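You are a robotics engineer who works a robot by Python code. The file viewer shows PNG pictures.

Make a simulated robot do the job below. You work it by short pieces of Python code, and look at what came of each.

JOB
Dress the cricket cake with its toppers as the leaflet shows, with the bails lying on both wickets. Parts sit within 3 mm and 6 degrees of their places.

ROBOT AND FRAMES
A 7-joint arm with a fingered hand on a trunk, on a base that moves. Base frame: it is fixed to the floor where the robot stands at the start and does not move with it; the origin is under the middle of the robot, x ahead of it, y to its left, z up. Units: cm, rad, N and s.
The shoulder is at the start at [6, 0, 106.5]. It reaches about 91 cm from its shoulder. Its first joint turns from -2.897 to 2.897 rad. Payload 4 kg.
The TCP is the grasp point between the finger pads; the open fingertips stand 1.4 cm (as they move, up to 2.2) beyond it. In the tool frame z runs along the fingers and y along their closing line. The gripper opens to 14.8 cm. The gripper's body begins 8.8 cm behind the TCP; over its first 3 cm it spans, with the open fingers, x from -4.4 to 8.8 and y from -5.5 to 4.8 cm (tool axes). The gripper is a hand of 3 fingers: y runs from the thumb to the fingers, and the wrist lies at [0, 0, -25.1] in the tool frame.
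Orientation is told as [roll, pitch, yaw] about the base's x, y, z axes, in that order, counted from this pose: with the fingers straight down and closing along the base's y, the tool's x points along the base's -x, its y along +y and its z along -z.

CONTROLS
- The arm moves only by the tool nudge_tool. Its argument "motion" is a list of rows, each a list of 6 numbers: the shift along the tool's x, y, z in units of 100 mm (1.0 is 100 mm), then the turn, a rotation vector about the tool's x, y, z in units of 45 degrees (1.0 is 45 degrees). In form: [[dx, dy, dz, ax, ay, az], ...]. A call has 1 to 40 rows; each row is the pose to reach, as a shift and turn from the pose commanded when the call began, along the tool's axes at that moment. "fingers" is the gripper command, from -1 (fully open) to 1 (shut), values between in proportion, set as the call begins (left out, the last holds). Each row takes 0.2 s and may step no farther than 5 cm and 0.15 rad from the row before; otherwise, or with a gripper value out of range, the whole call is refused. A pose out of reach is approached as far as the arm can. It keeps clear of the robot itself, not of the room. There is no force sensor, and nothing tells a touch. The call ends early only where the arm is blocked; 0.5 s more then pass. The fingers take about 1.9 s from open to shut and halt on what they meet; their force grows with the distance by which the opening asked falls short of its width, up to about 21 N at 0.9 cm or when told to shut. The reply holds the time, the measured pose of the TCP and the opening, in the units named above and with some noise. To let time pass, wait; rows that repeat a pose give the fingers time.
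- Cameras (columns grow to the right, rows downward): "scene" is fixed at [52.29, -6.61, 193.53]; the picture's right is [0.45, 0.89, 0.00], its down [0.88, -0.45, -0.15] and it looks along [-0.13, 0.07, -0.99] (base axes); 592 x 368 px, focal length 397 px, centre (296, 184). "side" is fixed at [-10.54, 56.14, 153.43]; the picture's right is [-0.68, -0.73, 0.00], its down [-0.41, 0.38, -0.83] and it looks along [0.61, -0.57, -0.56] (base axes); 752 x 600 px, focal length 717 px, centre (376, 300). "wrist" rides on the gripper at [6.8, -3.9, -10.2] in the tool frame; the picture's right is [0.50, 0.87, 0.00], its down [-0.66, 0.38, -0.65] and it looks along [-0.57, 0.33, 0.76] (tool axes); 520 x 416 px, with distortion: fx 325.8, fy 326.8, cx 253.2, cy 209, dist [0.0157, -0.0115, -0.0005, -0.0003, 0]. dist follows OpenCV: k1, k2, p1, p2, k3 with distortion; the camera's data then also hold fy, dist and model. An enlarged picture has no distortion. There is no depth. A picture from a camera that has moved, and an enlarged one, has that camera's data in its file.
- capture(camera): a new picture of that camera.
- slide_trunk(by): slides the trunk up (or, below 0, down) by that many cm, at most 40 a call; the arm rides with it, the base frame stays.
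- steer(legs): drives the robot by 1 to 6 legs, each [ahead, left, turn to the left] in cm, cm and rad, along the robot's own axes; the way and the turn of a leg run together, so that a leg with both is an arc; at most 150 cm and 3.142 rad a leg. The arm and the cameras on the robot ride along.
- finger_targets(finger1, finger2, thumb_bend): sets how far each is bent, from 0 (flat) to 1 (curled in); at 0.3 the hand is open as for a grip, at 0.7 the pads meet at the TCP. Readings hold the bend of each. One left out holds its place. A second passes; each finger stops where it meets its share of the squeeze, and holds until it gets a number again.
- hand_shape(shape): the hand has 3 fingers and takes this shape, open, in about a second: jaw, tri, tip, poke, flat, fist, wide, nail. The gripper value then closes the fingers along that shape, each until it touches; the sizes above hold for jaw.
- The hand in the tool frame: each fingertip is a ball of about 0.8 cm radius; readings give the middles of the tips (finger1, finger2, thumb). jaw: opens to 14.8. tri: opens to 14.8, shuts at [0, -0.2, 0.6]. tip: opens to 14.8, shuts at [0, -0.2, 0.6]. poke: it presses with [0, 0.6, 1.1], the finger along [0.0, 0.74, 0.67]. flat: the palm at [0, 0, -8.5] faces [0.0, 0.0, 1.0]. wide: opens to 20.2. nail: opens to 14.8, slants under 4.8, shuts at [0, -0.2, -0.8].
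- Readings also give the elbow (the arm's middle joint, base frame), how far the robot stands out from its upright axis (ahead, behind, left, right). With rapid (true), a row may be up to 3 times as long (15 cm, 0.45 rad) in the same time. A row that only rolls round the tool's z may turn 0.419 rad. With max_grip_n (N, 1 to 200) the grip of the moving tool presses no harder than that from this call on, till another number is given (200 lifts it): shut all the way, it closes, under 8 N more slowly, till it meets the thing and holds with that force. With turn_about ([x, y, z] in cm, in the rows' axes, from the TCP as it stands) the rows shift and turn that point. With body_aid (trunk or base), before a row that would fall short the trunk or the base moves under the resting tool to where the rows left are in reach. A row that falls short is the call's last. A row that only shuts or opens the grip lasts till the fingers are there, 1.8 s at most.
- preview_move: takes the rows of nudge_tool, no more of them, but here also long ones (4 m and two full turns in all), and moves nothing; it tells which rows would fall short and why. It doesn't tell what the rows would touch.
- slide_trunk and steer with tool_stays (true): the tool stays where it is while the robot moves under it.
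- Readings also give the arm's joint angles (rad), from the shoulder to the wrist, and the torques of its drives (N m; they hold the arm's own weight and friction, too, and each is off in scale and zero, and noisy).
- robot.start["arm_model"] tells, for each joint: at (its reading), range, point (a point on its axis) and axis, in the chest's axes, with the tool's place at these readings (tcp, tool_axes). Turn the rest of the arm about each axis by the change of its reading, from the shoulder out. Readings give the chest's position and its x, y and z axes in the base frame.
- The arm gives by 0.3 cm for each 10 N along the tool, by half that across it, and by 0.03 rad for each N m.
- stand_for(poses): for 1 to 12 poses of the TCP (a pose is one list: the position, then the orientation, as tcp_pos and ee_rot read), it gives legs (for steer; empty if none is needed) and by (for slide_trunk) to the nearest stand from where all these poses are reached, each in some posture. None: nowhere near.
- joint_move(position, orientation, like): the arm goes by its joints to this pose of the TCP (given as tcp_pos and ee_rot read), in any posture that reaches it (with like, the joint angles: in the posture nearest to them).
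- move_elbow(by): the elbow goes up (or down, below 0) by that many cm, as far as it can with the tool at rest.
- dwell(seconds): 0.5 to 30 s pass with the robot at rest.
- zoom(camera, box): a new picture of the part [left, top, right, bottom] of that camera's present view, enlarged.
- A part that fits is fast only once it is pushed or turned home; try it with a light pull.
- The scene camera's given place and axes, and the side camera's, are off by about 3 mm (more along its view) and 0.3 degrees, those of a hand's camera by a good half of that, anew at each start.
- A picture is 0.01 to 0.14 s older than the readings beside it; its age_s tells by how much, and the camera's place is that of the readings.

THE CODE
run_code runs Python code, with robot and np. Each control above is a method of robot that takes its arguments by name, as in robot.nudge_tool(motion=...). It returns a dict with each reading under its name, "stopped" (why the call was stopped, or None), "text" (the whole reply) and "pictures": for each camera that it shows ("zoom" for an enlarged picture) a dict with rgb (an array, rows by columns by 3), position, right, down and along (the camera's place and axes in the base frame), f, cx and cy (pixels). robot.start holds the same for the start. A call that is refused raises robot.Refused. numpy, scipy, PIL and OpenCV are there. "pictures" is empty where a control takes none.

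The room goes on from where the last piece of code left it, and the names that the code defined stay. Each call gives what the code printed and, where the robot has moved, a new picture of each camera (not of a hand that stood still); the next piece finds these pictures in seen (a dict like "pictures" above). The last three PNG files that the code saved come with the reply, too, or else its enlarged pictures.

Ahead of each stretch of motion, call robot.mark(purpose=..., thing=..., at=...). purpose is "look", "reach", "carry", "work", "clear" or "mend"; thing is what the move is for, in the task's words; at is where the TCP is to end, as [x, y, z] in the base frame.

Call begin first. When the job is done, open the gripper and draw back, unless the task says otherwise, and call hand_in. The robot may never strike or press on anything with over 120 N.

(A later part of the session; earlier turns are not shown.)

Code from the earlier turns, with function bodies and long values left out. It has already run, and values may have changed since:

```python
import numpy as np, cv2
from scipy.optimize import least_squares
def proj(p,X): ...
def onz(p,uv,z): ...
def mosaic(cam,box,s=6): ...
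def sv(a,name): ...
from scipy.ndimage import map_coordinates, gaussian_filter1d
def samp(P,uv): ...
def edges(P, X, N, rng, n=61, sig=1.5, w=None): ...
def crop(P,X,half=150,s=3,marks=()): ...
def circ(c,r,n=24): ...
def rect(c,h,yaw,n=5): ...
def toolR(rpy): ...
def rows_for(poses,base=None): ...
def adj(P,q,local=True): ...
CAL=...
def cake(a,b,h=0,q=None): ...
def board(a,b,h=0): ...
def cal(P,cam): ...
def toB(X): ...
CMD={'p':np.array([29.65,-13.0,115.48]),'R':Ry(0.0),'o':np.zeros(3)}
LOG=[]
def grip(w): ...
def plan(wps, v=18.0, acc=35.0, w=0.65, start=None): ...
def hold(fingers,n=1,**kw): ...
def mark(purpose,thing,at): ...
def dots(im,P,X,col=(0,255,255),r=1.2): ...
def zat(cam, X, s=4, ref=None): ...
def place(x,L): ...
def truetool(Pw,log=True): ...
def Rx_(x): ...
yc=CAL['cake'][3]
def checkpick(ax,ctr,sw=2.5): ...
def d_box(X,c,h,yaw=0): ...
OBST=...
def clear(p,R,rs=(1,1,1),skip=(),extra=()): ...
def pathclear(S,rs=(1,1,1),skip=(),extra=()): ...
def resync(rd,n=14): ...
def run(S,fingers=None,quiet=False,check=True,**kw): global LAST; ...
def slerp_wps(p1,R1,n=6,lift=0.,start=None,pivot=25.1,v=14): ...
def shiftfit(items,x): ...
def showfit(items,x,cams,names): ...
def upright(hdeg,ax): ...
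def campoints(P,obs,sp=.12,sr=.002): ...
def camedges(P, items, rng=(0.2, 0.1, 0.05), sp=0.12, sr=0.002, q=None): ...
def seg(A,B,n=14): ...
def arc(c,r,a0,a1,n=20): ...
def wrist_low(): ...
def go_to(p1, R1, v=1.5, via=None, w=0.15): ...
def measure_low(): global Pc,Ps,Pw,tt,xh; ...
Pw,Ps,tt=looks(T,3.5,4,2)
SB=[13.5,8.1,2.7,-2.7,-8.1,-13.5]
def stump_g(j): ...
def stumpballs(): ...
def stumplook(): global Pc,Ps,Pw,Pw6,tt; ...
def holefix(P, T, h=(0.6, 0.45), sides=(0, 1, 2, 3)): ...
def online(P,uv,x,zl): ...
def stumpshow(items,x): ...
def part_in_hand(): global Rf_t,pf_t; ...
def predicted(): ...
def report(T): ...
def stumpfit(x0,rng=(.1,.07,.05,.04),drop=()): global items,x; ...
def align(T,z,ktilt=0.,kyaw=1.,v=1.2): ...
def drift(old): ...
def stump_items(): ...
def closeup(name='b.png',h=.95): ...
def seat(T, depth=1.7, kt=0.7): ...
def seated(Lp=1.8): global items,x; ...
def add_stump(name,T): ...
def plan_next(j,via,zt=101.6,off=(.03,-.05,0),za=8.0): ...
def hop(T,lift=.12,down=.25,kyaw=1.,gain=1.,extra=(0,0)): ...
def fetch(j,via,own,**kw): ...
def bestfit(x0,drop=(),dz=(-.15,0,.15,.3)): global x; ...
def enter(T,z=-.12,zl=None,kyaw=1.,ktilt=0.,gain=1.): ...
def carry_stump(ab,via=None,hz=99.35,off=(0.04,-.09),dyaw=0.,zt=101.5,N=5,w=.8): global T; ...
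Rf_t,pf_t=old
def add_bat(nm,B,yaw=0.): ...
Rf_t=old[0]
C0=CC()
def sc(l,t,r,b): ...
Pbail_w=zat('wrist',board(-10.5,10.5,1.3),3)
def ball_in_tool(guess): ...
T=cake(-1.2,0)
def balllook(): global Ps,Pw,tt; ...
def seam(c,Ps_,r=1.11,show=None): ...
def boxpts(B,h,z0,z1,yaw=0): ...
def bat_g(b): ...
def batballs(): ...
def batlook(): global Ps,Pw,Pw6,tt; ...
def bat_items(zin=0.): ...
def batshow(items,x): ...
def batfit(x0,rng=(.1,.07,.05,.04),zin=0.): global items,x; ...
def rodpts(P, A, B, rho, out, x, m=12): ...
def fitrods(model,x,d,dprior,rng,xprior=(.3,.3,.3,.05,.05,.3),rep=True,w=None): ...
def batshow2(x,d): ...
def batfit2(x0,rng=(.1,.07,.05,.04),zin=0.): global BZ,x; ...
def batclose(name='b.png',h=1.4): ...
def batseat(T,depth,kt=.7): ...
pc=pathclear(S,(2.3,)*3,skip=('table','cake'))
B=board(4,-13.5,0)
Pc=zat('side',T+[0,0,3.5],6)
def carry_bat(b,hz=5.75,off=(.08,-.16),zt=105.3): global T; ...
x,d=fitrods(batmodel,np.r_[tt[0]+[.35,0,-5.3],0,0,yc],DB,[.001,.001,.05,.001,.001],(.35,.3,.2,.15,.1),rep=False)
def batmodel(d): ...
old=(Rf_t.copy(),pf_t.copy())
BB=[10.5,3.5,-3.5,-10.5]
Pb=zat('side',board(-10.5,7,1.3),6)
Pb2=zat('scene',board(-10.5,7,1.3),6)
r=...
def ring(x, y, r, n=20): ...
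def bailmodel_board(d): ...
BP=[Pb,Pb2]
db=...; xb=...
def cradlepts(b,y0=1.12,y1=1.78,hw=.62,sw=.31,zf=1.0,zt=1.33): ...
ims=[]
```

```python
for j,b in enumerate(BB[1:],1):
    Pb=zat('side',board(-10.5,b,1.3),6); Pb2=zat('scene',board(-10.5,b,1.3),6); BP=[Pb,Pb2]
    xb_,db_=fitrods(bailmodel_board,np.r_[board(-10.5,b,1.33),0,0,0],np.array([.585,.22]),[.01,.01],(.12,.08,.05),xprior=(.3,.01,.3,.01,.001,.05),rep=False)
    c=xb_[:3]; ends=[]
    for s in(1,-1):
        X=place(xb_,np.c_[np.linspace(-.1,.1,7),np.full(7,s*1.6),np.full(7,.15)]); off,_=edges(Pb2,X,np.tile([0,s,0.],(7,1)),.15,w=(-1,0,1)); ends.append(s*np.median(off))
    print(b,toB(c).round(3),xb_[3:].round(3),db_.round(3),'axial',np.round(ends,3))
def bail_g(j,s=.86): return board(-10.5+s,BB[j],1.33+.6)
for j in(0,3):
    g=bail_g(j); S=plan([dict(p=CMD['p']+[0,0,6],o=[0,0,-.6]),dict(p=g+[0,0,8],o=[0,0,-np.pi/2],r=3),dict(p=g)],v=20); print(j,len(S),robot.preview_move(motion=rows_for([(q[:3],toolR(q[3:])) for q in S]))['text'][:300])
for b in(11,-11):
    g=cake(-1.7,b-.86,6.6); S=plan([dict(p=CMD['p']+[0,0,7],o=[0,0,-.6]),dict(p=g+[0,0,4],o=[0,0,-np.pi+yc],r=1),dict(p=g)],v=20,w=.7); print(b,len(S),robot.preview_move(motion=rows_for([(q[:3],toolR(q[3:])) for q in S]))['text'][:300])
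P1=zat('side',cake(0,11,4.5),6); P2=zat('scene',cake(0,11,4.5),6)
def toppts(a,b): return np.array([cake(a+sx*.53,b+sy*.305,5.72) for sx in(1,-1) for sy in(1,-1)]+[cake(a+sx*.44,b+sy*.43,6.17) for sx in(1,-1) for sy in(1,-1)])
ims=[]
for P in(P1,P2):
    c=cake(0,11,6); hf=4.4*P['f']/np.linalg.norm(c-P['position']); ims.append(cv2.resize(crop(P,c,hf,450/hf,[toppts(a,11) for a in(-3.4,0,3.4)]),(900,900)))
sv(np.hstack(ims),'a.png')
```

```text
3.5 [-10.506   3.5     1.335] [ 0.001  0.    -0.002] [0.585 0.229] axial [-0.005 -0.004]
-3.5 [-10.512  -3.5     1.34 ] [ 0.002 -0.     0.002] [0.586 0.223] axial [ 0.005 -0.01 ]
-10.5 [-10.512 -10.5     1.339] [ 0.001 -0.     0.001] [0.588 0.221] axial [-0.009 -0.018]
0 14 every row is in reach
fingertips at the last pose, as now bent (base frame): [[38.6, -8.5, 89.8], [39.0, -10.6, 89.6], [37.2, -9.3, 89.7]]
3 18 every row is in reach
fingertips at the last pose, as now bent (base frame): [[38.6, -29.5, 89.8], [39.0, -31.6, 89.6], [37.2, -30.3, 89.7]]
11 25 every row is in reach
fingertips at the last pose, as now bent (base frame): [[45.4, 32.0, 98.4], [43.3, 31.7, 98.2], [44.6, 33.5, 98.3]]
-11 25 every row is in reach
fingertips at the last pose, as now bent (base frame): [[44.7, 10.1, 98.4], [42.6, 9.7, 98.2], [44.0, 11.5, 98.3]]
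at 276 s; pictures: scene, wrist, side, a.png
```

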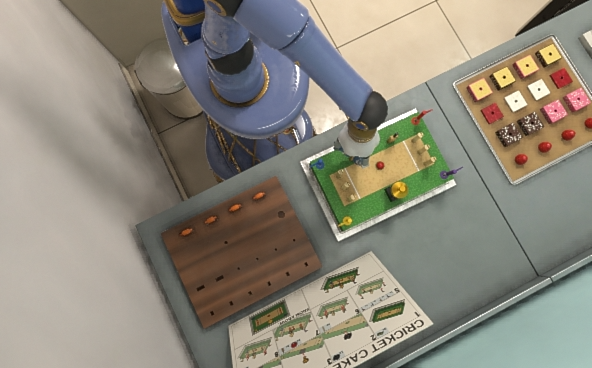

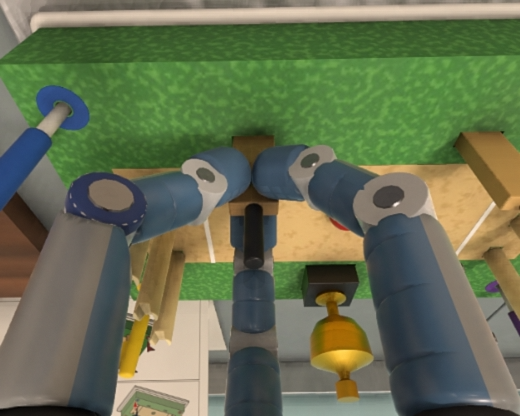

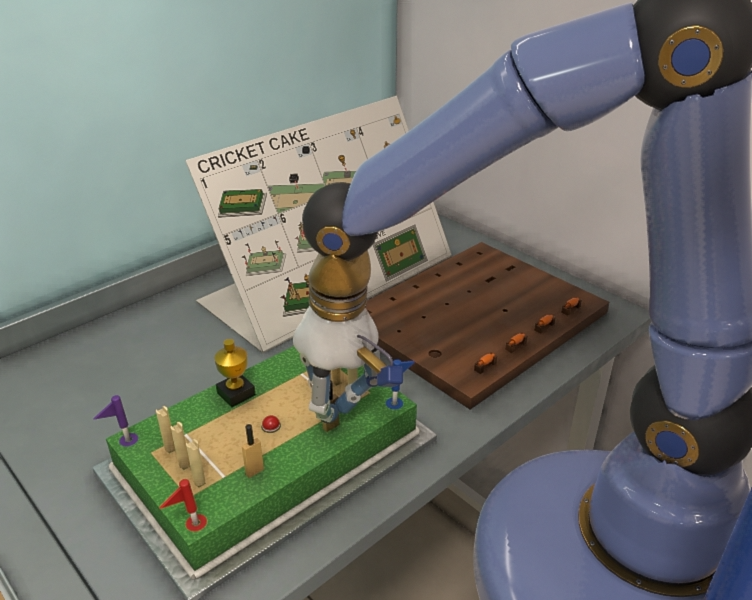

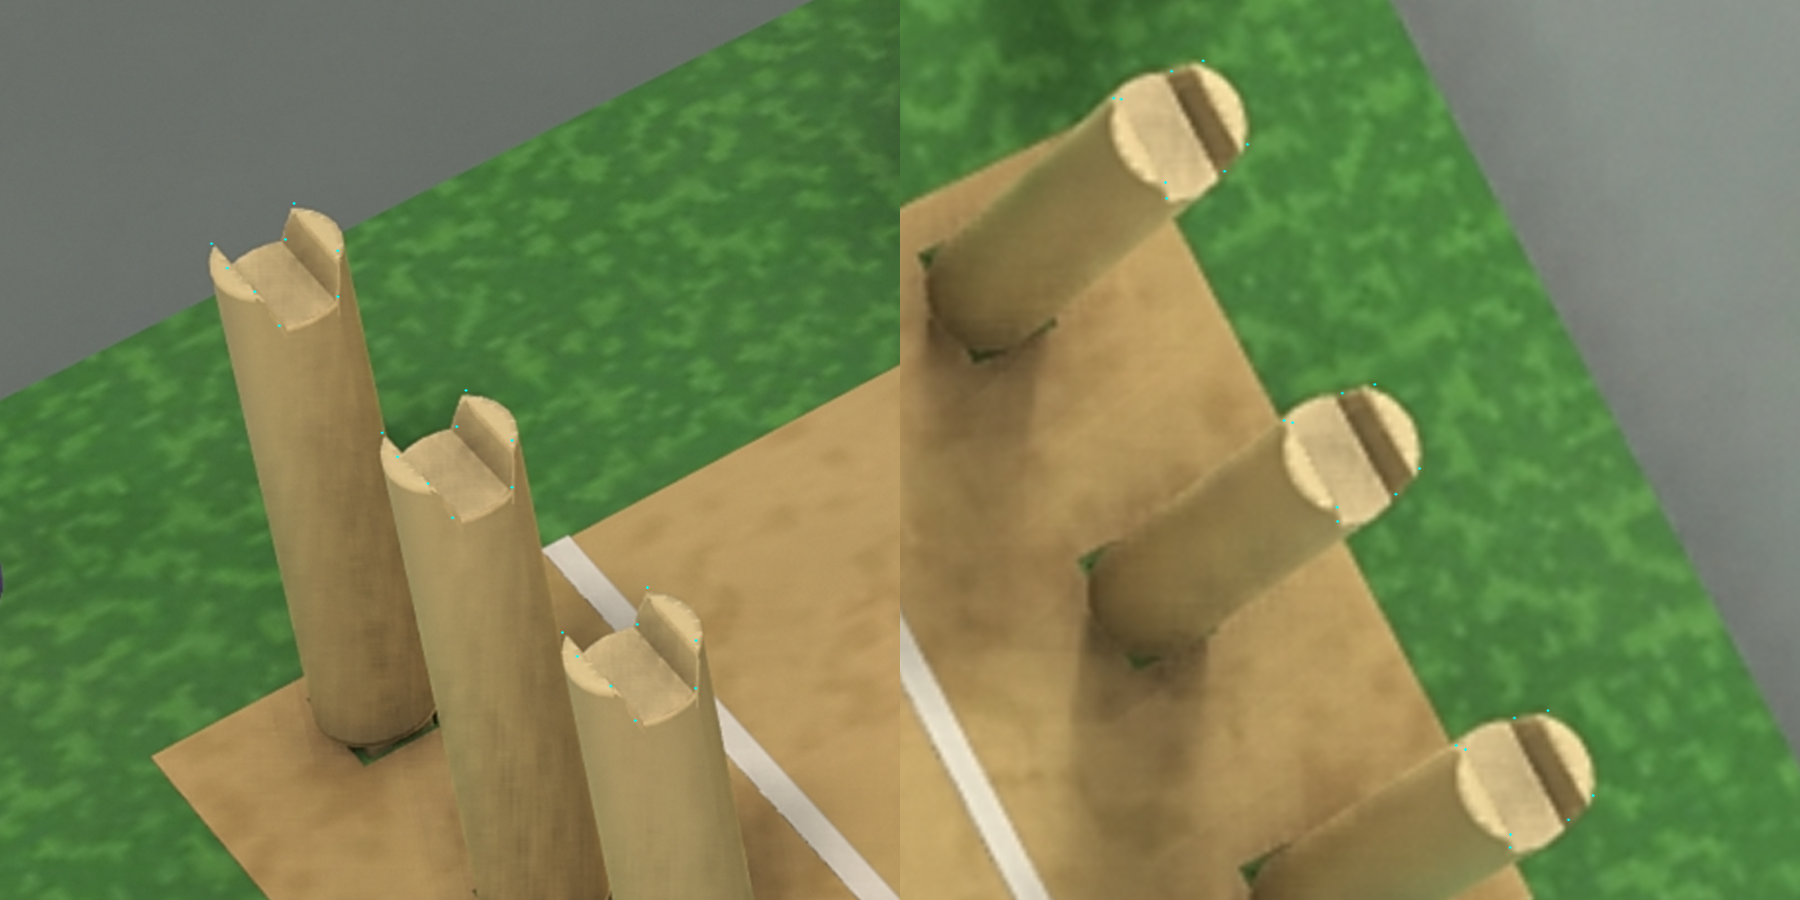

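```python
def add_bail(nm,C,yaw):
    OBST[nm]=(lambda c,C=C.copy(): float(min(d_box(c,C,np.array([.6,.95,.6]),yaw),d_box(c,C,np.array([.25,1.6,.25]),yaw))))
for j,b in enumerate(BB):
    add_bail('bl%d'%j,board(-10.5,b,1.335),0)
    OBST['cr%d'%j]=(lambda c,b=b: float(min(d_box(c,board(-10.5,b+s*1.44,.7),np.array([.58,.32,.7])) for s in(1,-1))))
g=bail_g(0)+[.04,-.07,0]; p=CMD['p']
S=plan([dict(p=[p[0]+.3,p[1],102.0],o=[0,0,CMD['o'][2]],v=11,r=1.0),dict(p=[g[0]+.3,g[1]+3,102.0],o=[0,0,-1.4],r=6),dict(p=g+[0,0,4],o=[0,0,-np.pi/2],r=2.5),dict(p=g+[0,0,.4],v=7),dict(p=g,v=1.5)],v=20)
pc=pathclear(S,(2.7,)*3,skip=('table','cake')); print(len(S),pc); assert all(v[0]>.4 for v in pc.values())
mark('clear','bat',p+[0,0,5.5]); r=hold(grip(4.0),1,quiet=True); print(r['fingertips'])
mark('reach','bail',g); r=run(S)
B=board(-10.5,BB[0],1.335); checkpick([B+[0,y,0] for y in(-1.6,0,1.6)],B)
Pc=zat('side',T+[0,0,3.5],6); sv(dots(np.asarray(Pc['rgb']).copy(),Pc,np.vstack([rect(T+[0,0,4.42],(.4,1.),yc,2),circ(T+[0,0,6.95],.375,8)])),'b.png')
```

```text
16 {'blue': (1.92, 'th0', 5.5), 'cb1': (0.96, 'f20', 0.0), 's5': (2.22, 'f20', 5.0), 'bl0': (0.4, 'th0', 14.5), 'cr0': (0.81, 'th0', 15.5), 'bl1': (2.36, 'f20.75', 16.0), 'cr1': (2.1, 'f20.5', 16.0)}
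Traceback (most recent call last):
  File "code163", line 8, in <module>
    pc=pathclear(S,(2.7,)*3,skip=('table','cake')); print(len(S),pc); assert all(v[0]>.4 for v in pc.values())
                                                                             ~~~^^^^^^^^^^^^^^^^^^^^^^^^^^^^^^
AssertionError
at 276 s; pictures: none, as the robot has not moved
```

```python
pc=pathclear(S,(2.8,)*3,skip=('table','cake')); print(len(S),pc); assert all(v[0]>.45 for v in pc.values())
mark('clear','bat',p+[0,0,5.5]); r=hold(grip(4.2),1,quiet=True); print(r['fingertips'])
mark('reach','bail',g); r=run(S)
B=board(-10.5,BB[0],1.335); Pw,Ps=checkpick([B+[0,y,0] for y in(-1.6,0,1.6)],B)
Pc=zat('side',T+[0,0,3.5],6); sv(dots(np.asarray(Pc['rgb']).copy(),Pc,np.vstack([rect(T+[0,0,4.42],(.4,1.),yc,2),circ(T+[0,0,6.95],.375,8)])),'b.png')
```

```text
16 {'blue': (1.93, 'th0', 5.5), 'cb1': (1.06, 'f20', 0.0), 's5': (2.22, 'f20', 5.0), 'bl0': (0.5, 'th0', 14.5), 'cr0': (0.89, 'th0', 15.5), 'bl1': (2.36, 'f20.75', 16.0), 'cr1': (2.08, 'f20.5', 16.0)}
[[2.57, 1.36, 0.63], [-2.52, 1.55, 0.6], [0.01, -2.8, 0.6]]
{'stopped': None, 'clock': 280.8, 'tcp_pos': [38.24, -9.43, 90.11], 'ee_rot': [0.005, 0.004, -1.566], 'finger_gap': 4.21, 'bend': [0.59, 0.58, 0.58], 'fingertips': [[2.57, 1.36, 0.63], [-2.52, 1.55, 0.6], [-0.01, -2.84, 0.56]]}
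  q [0.307, 0.216, 0.023, 2.264, -0.002, 0.658, -0.288] tau [0.16, -10.35, -0.17, -5.7, 0.11, -0.08, -0.02] chest [0.04, 0.04, 106.42]
  cmd [38.21  -9.359 90.263] [ 0.      0.     -1.5708]
at 281 s; pictures: scene, wrist, side, a.png, b.png
```

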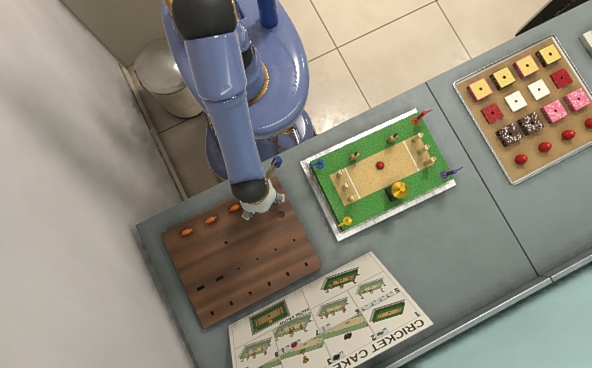

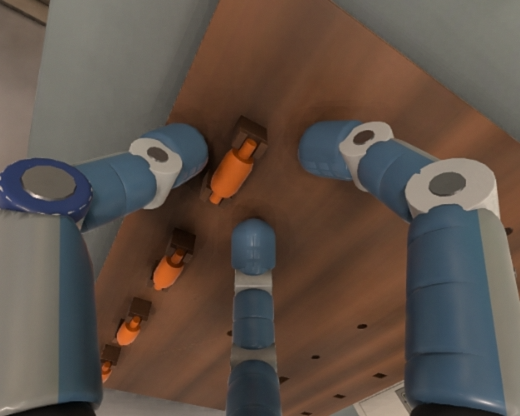

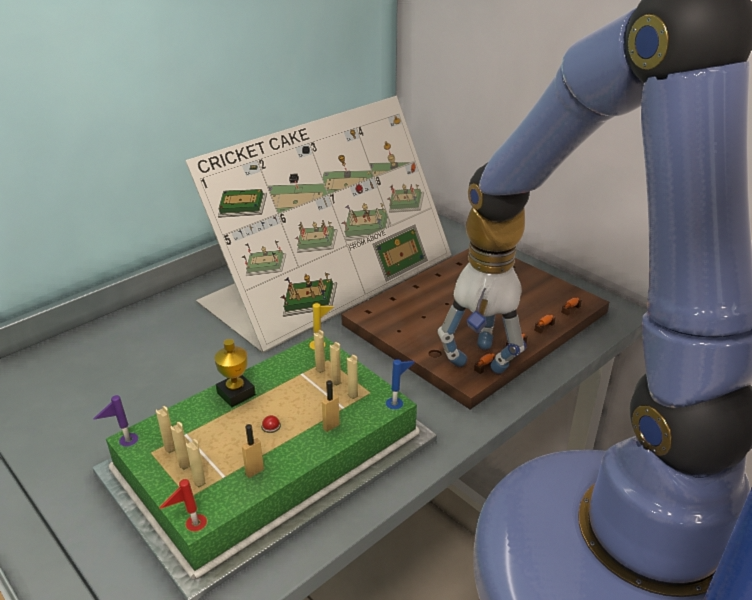

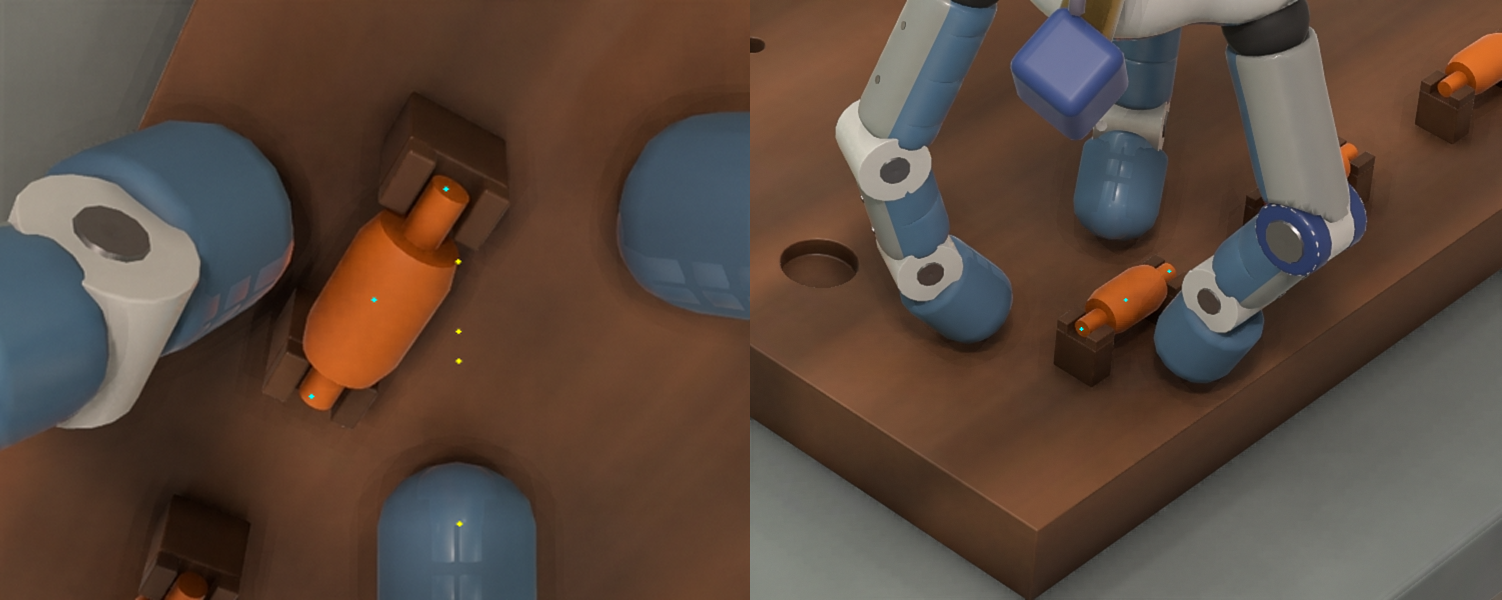

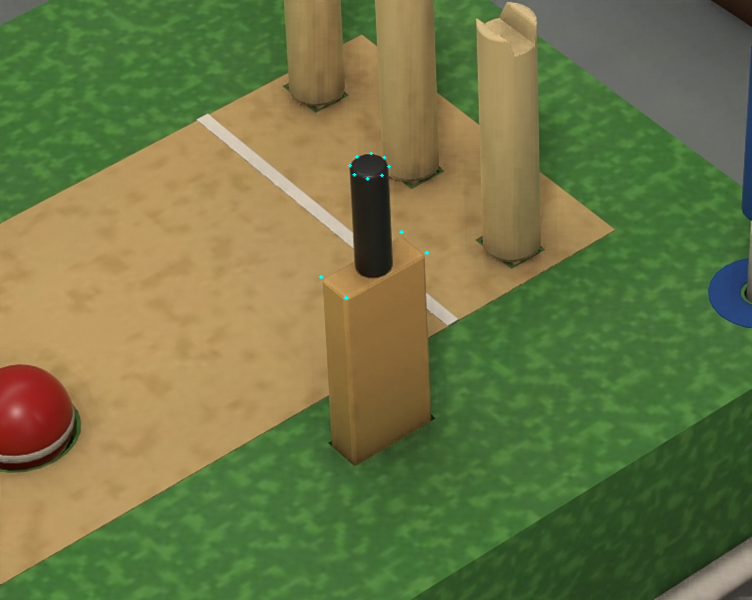

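```python
from scipy.spatial import ConvexHull
RB,RE,RS,YB,YE,YS=.595,.48,.222,.6,.95,1.6
_th=np.linspace(0,2*np.pi,48,endpoint=False)
def _ring(y,r): return np.c_[r*np.cos(_th),np.full(len(_th),y),r*np.sin(_th)]
PIECES=[np.vstack([_ring(-YE,RE),_ring(-YB,RB),_ring(YB,RB),_ring(YE,RE)]),np.vstack([_ring(YE-.02,RS),_ring(YS,RS)]),np.vstack([_ring(-YE+.02,RS),_ring(-YS,RS)])]
def orange(s): s=s.astype(float); return (s[...,0]-s[...,1]-s[...,2])/(s.sum(-1)+20)
def bail_outline(P,x,step=.06):
    H=[]
    for L in PIECES:
        uv=proj(P,place(x,L)); h=ConvexHull(uv); H.append((L,uv,h))
    sc=P['f']/np.linalg.norm(x[:3]-P['position']); Ls=[];Ns=[]
    for i,(L,uv,h) in enumerate(H):
        v=np.r_[h.vertices,h.vertices[:1]]; d=np.linalg.norm(np.diff(uv[v],axis=0),axis=1); s=np.r_[0,np.cumsum(d)]
        for t in np.arange(0,s[-1],step*sc):
            k_=np.searchsorted(s,t,'right')-1; a=(t-s[k_])/d[k_]; p2=uv[v[k_]]*(1-a)+uv[v[k_+1]]*a; e=(uv[v[k_+1]]-uv[v[k_]])/d[k_]
            if any(j!=i and (H[j][2].equations@np.r_[p2,1]).max()<.06*sc for j in range(3)): continue
            Ls.append(L[v[k_]]*(1-a)+L[v[k_+1]]*a); Ns.append([e[1],-e[0]])
    return np.array(Ls),np.array(Ns),sc
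def bail_edges(P,x,g):
    L,N,sc=bail_outline(P,x); uv=proj(P,place(x,L)); t=np.linspace(-g-.05,g+.05,61)*sc
    Q=uv[:,None]+N[:,None]*t[None,:,None]; S=samp(P,Q); O=gaussian_filter1d(orange(S),1,axis=1); Hh,Ww_=np.asarray(P['rgb']).shape[:2]
    ok=np.zeros(len(L),bool); off=np.zeros(len(L)); G=np.linalg.norm(gaussian_filter1d(S.astype(float),1.5,axis=1,order=1,mode='nearest'),axis=2); nb_=max(2,int(.035/(t[1]-t[0])*sc))
    for i in range(len(L)):
        if Q[i].min()<1 or Q[i,:,0].max()>Ww_-1 or Q[i,:,1].max()>Hh-1: continue
        oi,oo=O[i,:4].mean(),O[i,-4:].mean()
        if oi<.13 or oo>.1 or oi-oo<.12: continue
        j=np.where(O[i]<(oi+oo)/2)[0][0]; a,b=max(j-nb_,0),min(j+nb_+1,61); w_=np.maximum(G[i,a:b]-.5*G[i,a:b].max(),0)
        off[i]=(t[a:b]*w_).sum()/max(w_.sum(),1e-9); ok[i]=abs(off[i])<g*sc
    return L[ok],N[ok],((uv*N).sum(1)+off)[ok],sc
def fit_bail(cams,x,rng=(.25,.15,.08,.05),prior=(.4,.4,.4,.1,.001,.1),rep=True):
    x0=x.copy()
    for g in rng:
        D=[(P,)+bail_edges(P,x,g) for P in cams]
        f=lambda x:np.r_[np.concatenate([((proj(P,place(x,L))*N).sum(1)-t)/sc/.01 for P,L,N,t,sc in D if len(L)]),(x-x0)/np.array(prior)]
        s=least_squares(f,x,loss='cauchy',f_scale=max(1,g/.05),x_scale=[.1]*3+[.03]*3); x=s.x
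    if rep: print('bail n',[len(d[1]) for d in D],'res',(np.median(np.abs(s.fun[:-6]))*.01).round(4))
    return x
def locate_board(P,js):
    q=np.zeros(6); XS=[np.r_[board(-10.508,BB[j],1.337),0,0,0] for j in js]
    for g in(.25,.15,.08,.05):
        D=[(x_,)+bail_edges(adj(P,q),x_,g) for x_ in XS]
        def f(q):
            A=adj(P,q); return np.r_[np.concatenate([((proj(A,place(x_,L))*N).sum(1)-t)/sc/.03 for x_,L,N,t,sc in D if len(L)]),q/np.r_[[.1]*3,[.003]*3]]
        s=least_squares(f,q,loss='cauchy',f_scale=max(.4,g/.12),x_scale=[.1]*3+[.003]*3); q=s.x
    print('board n',[len(d[1]) for d in D],'res',(np.median(np.abs(s.fun[:-6]))*.03).round(4),'q',q.round(4)); return q
def bailshow(cams,x,name='a.png',h=2.6,extra=()):
    ims=[]
    for P in cams:
        hf=h*P['f']/np.linalg.norm(x[:3]-P['position']); ims.append(cv2.resize(crop(P,x[:3],hf,375/hf,[place(x,bail_outline(P,x,.12)[0])]+list(extra)),(750,750)))
    sv(np.hstack(ims)*1.15,name)
def picklook(j):
    global Pw,Ps,tt,B
    B=board(-10.508,BB[j],1.337); Pm=cal(mosaic('wrist',[90,100,310,400],3),'wrist'); q=locate_board(Pm,range(j,4)); Pw=adj(Pm,q); tt=truetool(Pw); Ps=zat('side',B,6)
    b=tt[1].T@(B-tt[0]); print('bail in tool',b.round(3),'axis',(tt[1].T@[0,1,0]).round(3)); bailshow([Pw,Ps],np.r_[B,0,0,0]); return b
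b_=picklook(0)
```

```text
board n [102, 58, 22, 6] res 0.0045 q [-0.1758  0.1325 -0.1223  0.0093  0.0096 -0.0002]
true-cmd [0.035 0.221 0.094] [ 0.0155 -0.0031  0.0113]
bail in tool [-0.152 -0.947  0.682] axis [1.    0.011 0.015]
at 281 s; pictures: a.png
```

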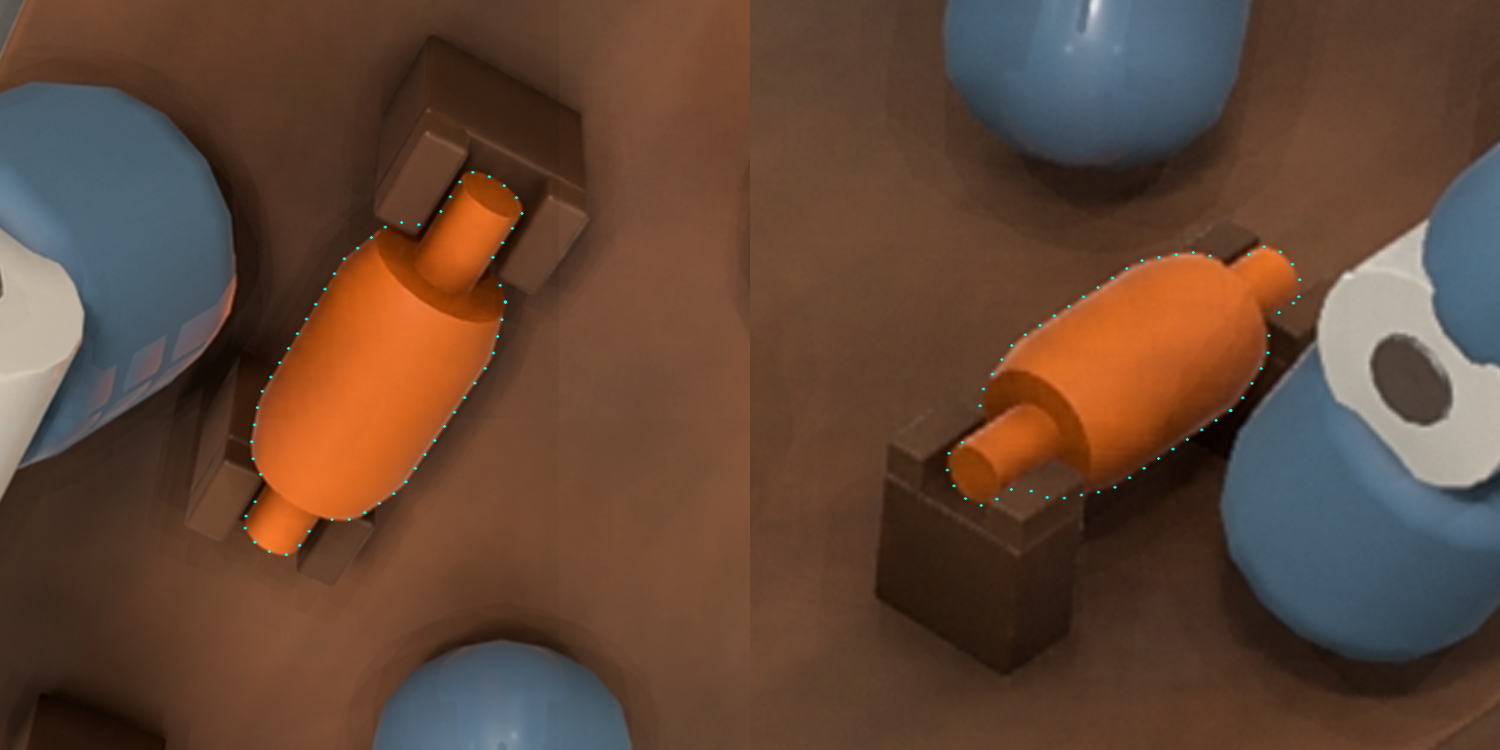

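```python
Pm=cal(mosaic('wrist',[0,0,520,416],3),'wrist')
HOLES=[board(4,b,0) for b in(13.5,8.1,2.7,-2.7)]
im=np.asarray(Pm['rgb']).copy()
P0=C0[0]; 
# board holes as the overhead camera shows them now
Pbd=cal(mosaic('scene',[150,165,330,335],4),'scene')
g_=cv2.cvtColor(np.asarray(Pbd['rgb']),cv2.COLOR_RGB2GRAY); n_,lab,st_,ce=cv2.connectedComponentsWithStats((g_<32).astype(np.uint8))
for s_,c_ in zip(st_[1:],ce[1:]):
    if 40<s_[4]<900: print(toB(onz(Pbd,c_+.5,CAL['board'][2])).round(2),s_[4])
pts=HOLES+[board(11,b,0) for b in SB]+[board(4,b,0) for b in(-8.1,-13.5)]
sv(dots(im,Pm,np.array(pts),r=2)*1.5,'a.png'); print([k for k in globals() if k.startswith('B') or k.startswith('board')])
```

```text
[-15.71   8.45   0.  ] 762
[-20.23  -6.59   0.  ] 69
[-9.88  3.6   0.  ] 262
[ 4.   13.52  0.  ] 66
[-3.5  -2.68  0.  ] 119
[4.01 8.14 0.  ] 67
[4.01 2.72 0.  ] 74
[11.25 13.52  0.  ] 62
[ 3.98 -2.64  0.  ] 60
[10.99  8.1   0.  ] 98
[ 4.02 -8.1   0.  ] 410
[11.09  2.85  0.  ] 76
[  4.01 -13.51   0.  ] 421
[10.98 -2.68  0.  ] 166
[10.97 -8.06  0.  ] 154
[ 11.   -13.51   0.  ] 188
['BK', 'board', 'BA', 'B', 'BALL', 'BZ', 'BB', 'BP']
at 281 s; pictures: a.png
```

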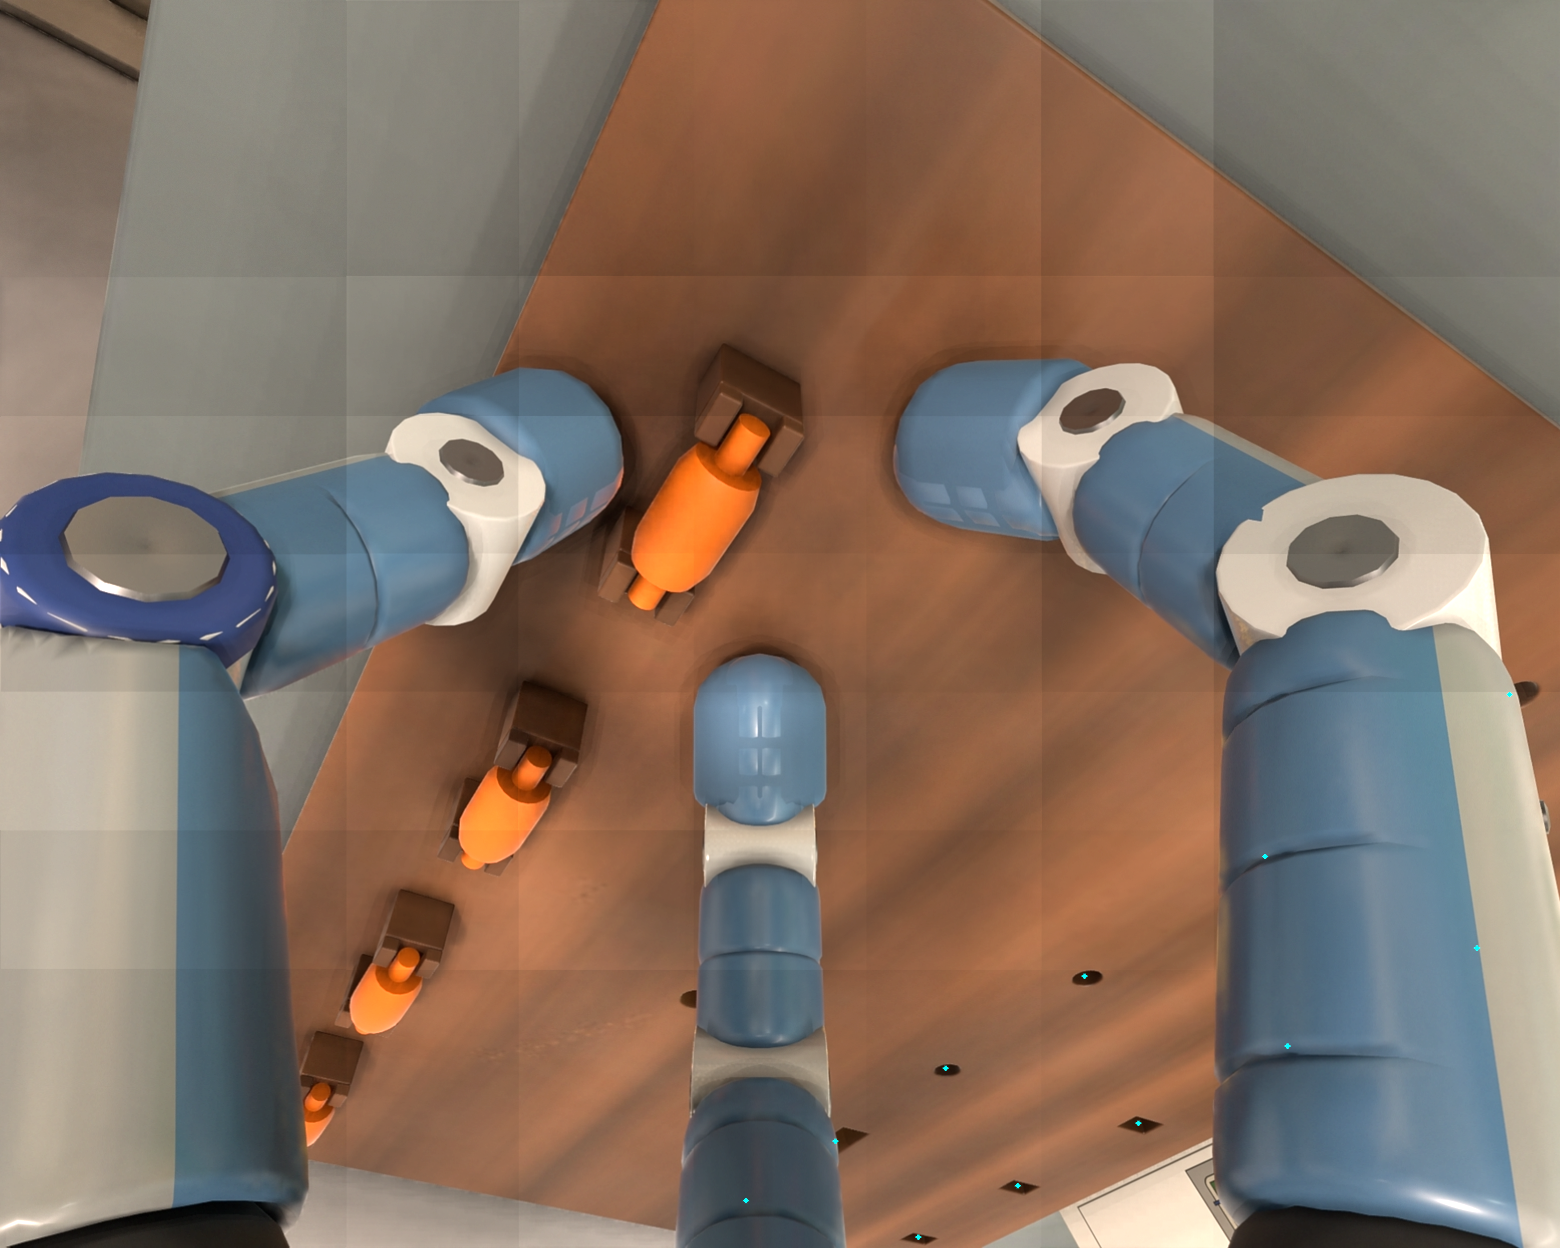

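```python
BH=[board(4,b,0) for b in(13.5,8.1,2.7,-2.7,-8.1,-13.5)]+[board(11,b,0) for b in SB]+[board(-3.5,-2.7,0)]
def hole_centres(P):
    out=[]; im=np.asarray(P['rgb']).astype(float); Hh,Ww_=im.shape[:2]
    for X in BH:
        if (X-P['position'])@P['along']<3: continue
        big=abs(toB(X)[0]-4)<.1 and toB(X)[1]<-5; h=(.75,1.35) if big else (.85,.8)
        a,b=np.meshgrid(np.linspace(-h[0],h[0],61),np.linspace(-h[1],h[1],61)); W=X+np.stack([a,b,0*a],-1); uv=proj(P,W)
        if uv.min()<1 or uv[...,0].max()>Ww_-1 or uv[...,1].max()>Hh-1: continue
        s=samp(P,uv).astype(float); rim=np.vstack([s[0],s[-1],s[:,0],s[:,-1]]); R_=s[...,0]; m=np.median(rim[:,0])
        if not(np.all(rim[:,0]>1.3*rim[:,2]) and rim[:,0].min()>.7*m): continue
        w_=np.clip((.78*m-R_)/(.12*m),0,1)
        if w_.mean()<.05: continue
        out.append((X,proj(P,(W*w_[...,None]).sum((0,1))/w_.sum())))
    return out
def locate_board(P,js):
    z=np.zeros(7); XS=[np.r_[board(-10.508,BB[j],1.337),0,0,0] for j in js]; HC=hole_centres(P)
    for g in(.25,.15,.08,.05):
        D=[(x_,)+bail_edges(adj(P,z[:6]),x_,g) for x_ in XS]; D=[d for d in D if len(d[1])]
        def f(z):
            A=adj(P,z[:6]); return np.r_[np.concatenate([(((proj(A,place(x_,L))*N).sum(1)-t)/sc+z[6])/.04 for x_,L,N,t,sc in D]),
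                np.array([(proj(A,X)-uv)*np.linalg.norm(X-P['position'])/P['f']/.025 for X,uv in HC]).ravel(),z/np.r_[[.1]*3,[.003]*3,.02]]
        s=least_squares(f,z,loss='soft_l1',f_scale=1.,x_scale=[.1]*3+[.003]*3+[.02]); z=s.x
    n=2*len(HC); print('board n',[len(d[1]) for d in D],'holes',(s.fun[-7-n:-7]*.025).round(3),'res',(np.median(np.abs(s.fun[:-7-n]))*.04).round(4),'q',z.round(4)); return z[:6]
def picklook(j):
    global Pw,Ps,tt,B
    B=board(-10.508,BB[j],1.337); Pm=cal(mosaic('wrist',[0,90,520,416],3),'wrist'); q=locate_board(Pm,range(j,4)); Pw=adj(Pm,q); tt=truetool(Pw); Ps=zat('side',B,6)
    b=tt[1].T@(B-tt[0]); print('bail in tool',b.round(3),'axis',(tt[1].T@[0,1,0]).round(3)); bailshow([Pw,Ps],np.r_[B,0,0,0]); return b
b_=picklook(0)
```

```text
board n [100, 47, 19, 2] holes [-0.003  0.007  0.005 -0.003 -0.01   0.002 -0.011  0.005] res 0.0071 q [-0.0813 -0.025   0.1147 -0.0006  0.0016 -0.0007 -0.0109]
true-cmd [ 0.097  0.098 -0.111] [ 0.0037 -0.0025  0.0065]
bail in tool [-0.024 -1.007  0.479] axis [1.    0.006 0.004]
at 281 s; pictures: a.png
```

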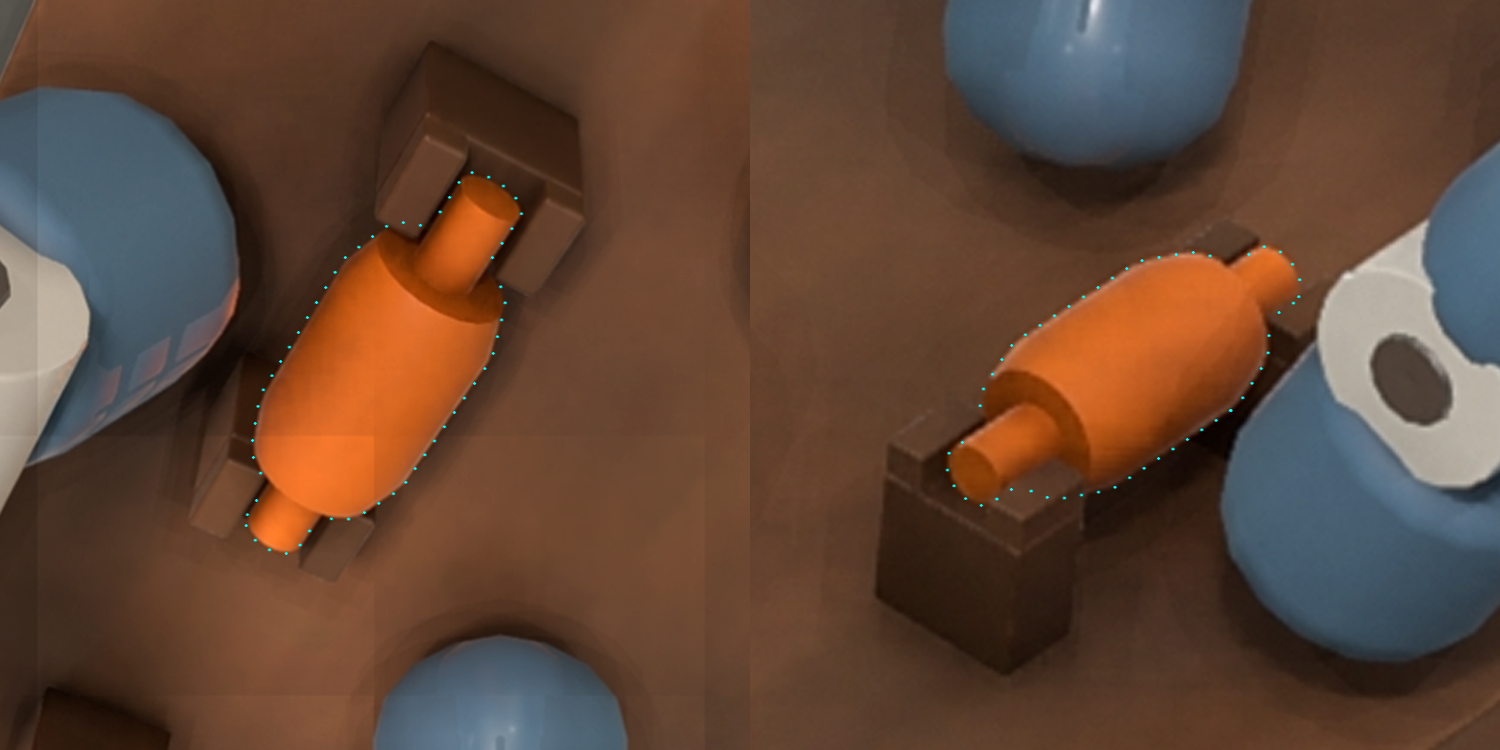

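```python
RB,RE,RS,YB,YE,YS=.585,.47,.215,.6,.945,1.592
PIECES=[np.vstack([_ring(-YE,RE),_ring(-YB,RB),_ring(YB,RB),_ring(YE,RE)]),np.vstack([_ring(YE-.02,RS),_ring(YS,RS)]),np.vstack([_ring(-YE+.02,RS),_ring(-YS,RS)])]
def close_on_bail(b,tgt=(0,-.86,.57),N=3,gain=.85):
    d=gain*(tt[1]@(b-np.array(tgt))); p=CMD['p']+d; o=CMD['o']; print('shift',d.round(3))
    mark('reach','bail',p); return run(np.array([np.r_[p,o],np.r_[p,o]]),1.0,max_grip_n=N)
def heldlook(x0):
    global Pw,Ps,tt,x
    Pm=cal(mosaic('wrist',[0,90,520,416],3),'wrist'); q=locate_board(Pm,range(JB+1,4)) if JB<3 else np.zeros(6); tt=truetool(adj(Pm,q)); Pw=adj(zat('wrist',x0[:3],3.2),q); Ps=zat('side',x0[:3],6)
    x=fit_bail([Pw,Ps],x0); part_in_hand(); print('bail on board',(toB(x[:3])-toB(B)).round(3),'axis',Rx_(x)[:,1].round(3),'in tool',pf_t.round(3),Rf_t[:,1].round(3)); bailshow([Pw,Ps],x)
JB=0
r=close_on_bail(b_)
heldlook(np.r_[B,0,0,0])
```

```text
shift [-0.125 -0.022  0.077]
{'stopped': None, 'clock': 281.7, 'tcp_pos': [38.06, -9.3, 90.16], 'ee_rot': [0.005, 0.004, -1.566], 'finger_gap': 2.23, 'bend': [0.63, 0.64, 0.64], 'fingertips': [[1.8, 0.98, 0.6], [-1.64, 0.93, 0.6], [0.02, -1.96, 0.54]]}
  q [0.307, 0.211, 0.023, 2.267, -0.002, 0.661, -0.288] tau [-0.16, -10.4, -0.14, -6.62, 0.12, -0.45, -0.02] chest [0.03, 0.04, 106.42]
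  cmd [38.086 -9.38  90.34 ] [ 0.      0.     -1.5708]
board n [59, 23, 5] holes [ 0.002 -0.     0.004 -0.    -0.018  0.009] res 0.0075 q [-0.0863 -0.0393  0.0481 -0.0017  0.0021 -0.0006 -0.0063]
true-cmd [ 0.134  0.131 -0.109] [ 0.005  -0.0042  0.0075]
bail n [81, 52] res 0.0064
bail on board [ 0.142 -0.1   -0.101] axis [-0.003  1.    -0.003] in tool [-0.138 -0.779  0.658] [1.    0.005 0.008]
at 282 s; pictures: scene, wrist, side, a.png
```

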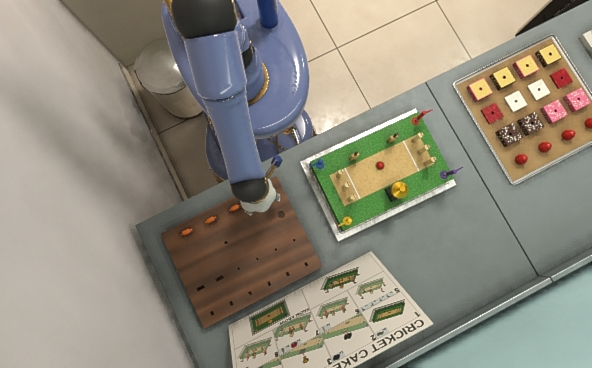

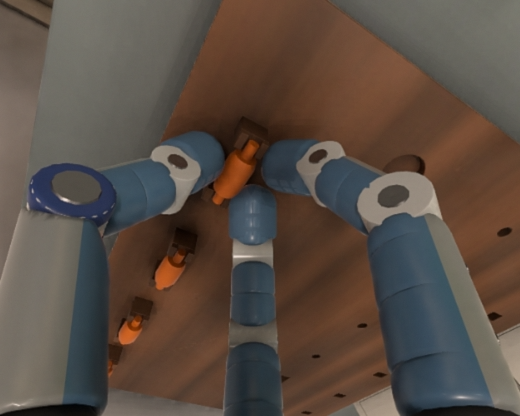

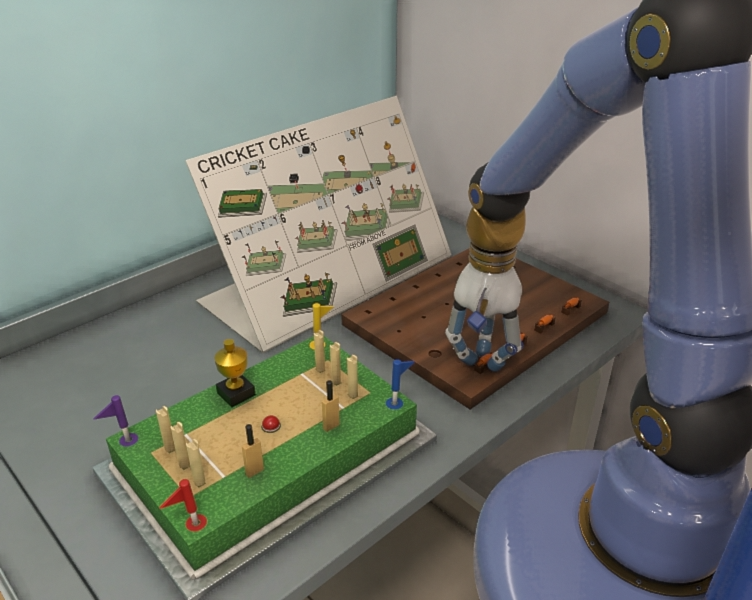

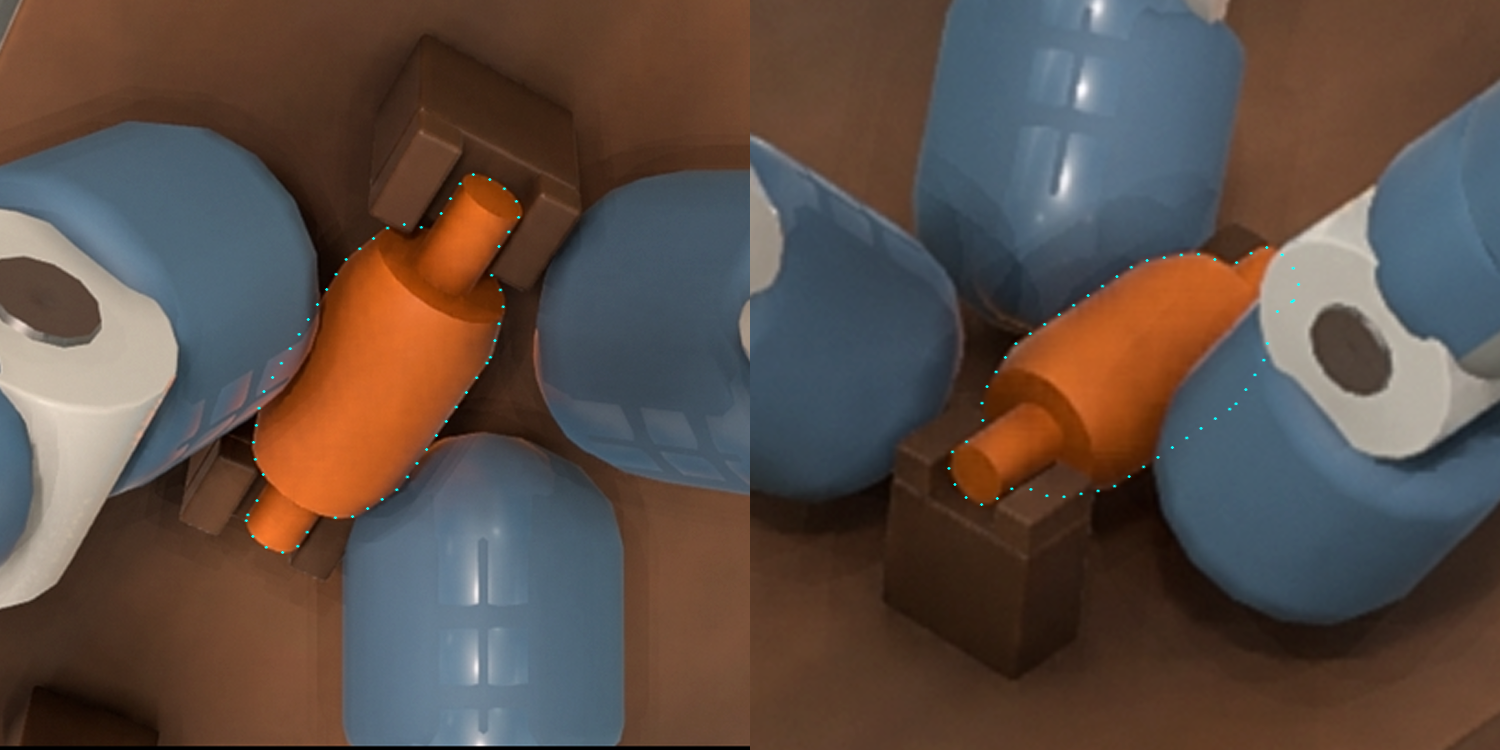

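```python
def heldlook(x0,lift=0.):
    global Pw,Ps,tt,x
    Pm=cal(mosaic('wrist',[0,90,520,416],3),'wrist'); q=locate_board(Pm,range(JB+1,4)) if JB<3 else np.zeros(6); tt=truetool(adj(Pm,q)); Pw=adj(zat('wrist',x0[:3],3.2),q); Ps=zat('side',x0[:3],6)
    x=fit_bail([Pw,Ps],x0,prior=(.3,.3,.004 if lift==0 else .01,.1,.001,.1)); part_in_hand(); print('bail on board',(toB(x[:3])-toB(B)).round(3),'axis',Rx_(x)[:,1].round(3),'in tool',pf_t.round(3),Rf_t[:,1].round(3)); bailshow([Pw,Ps],x)
r=hold(1.0,1)
heldlook(np.r_[B,0,0,0])
```

```text
{'stopped': None, 'clock': 282.9, 'tcp_pos': [38.11, -9.31, 90.15], 'ee_rot': [0.005, 0.004, -1.566], 'finger_gap': 1.13, 'bend': [0.7, 0.7, 0.63], 'fingertips': [[0.7, 0.36, 0.62], [-0.59, 0.31, 0.72], [0.02, -1.96, 0.54]]}
  q [0.307, 0.211, 0.023, 2.267, -0.002, 0.66, -0.288] tau [-0.06, -9.85, -0.22, -5.87, 0.06, -0.03, 0.01] chest [0.04, 0.04, 106.42]
  cmd [38.086 -9.38  90.34 ] [ 0.      0.     -1.5708]
board n [54, 21, 4] holes [ 0.003 -0.002 -0.009  0.005] res 0.0062 q [-0.0907 -0.0699  0.0076 -0.0014  0.0001 -0.0009 -0.0054]
true-cmd [ 0.139  0.16  -0.097] [ 0.0042 -0.0033  0.0065]
bail n [74, 53] res 0.0064
bail on board [0.06  0.145 0.096] axis [-0.005  1.     0.023] in tool [ 0.079 -0.864  0.474] [ 1.     0.002 -0.019]
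at 283 s; pictures: scene, wrist, side, a.png
```

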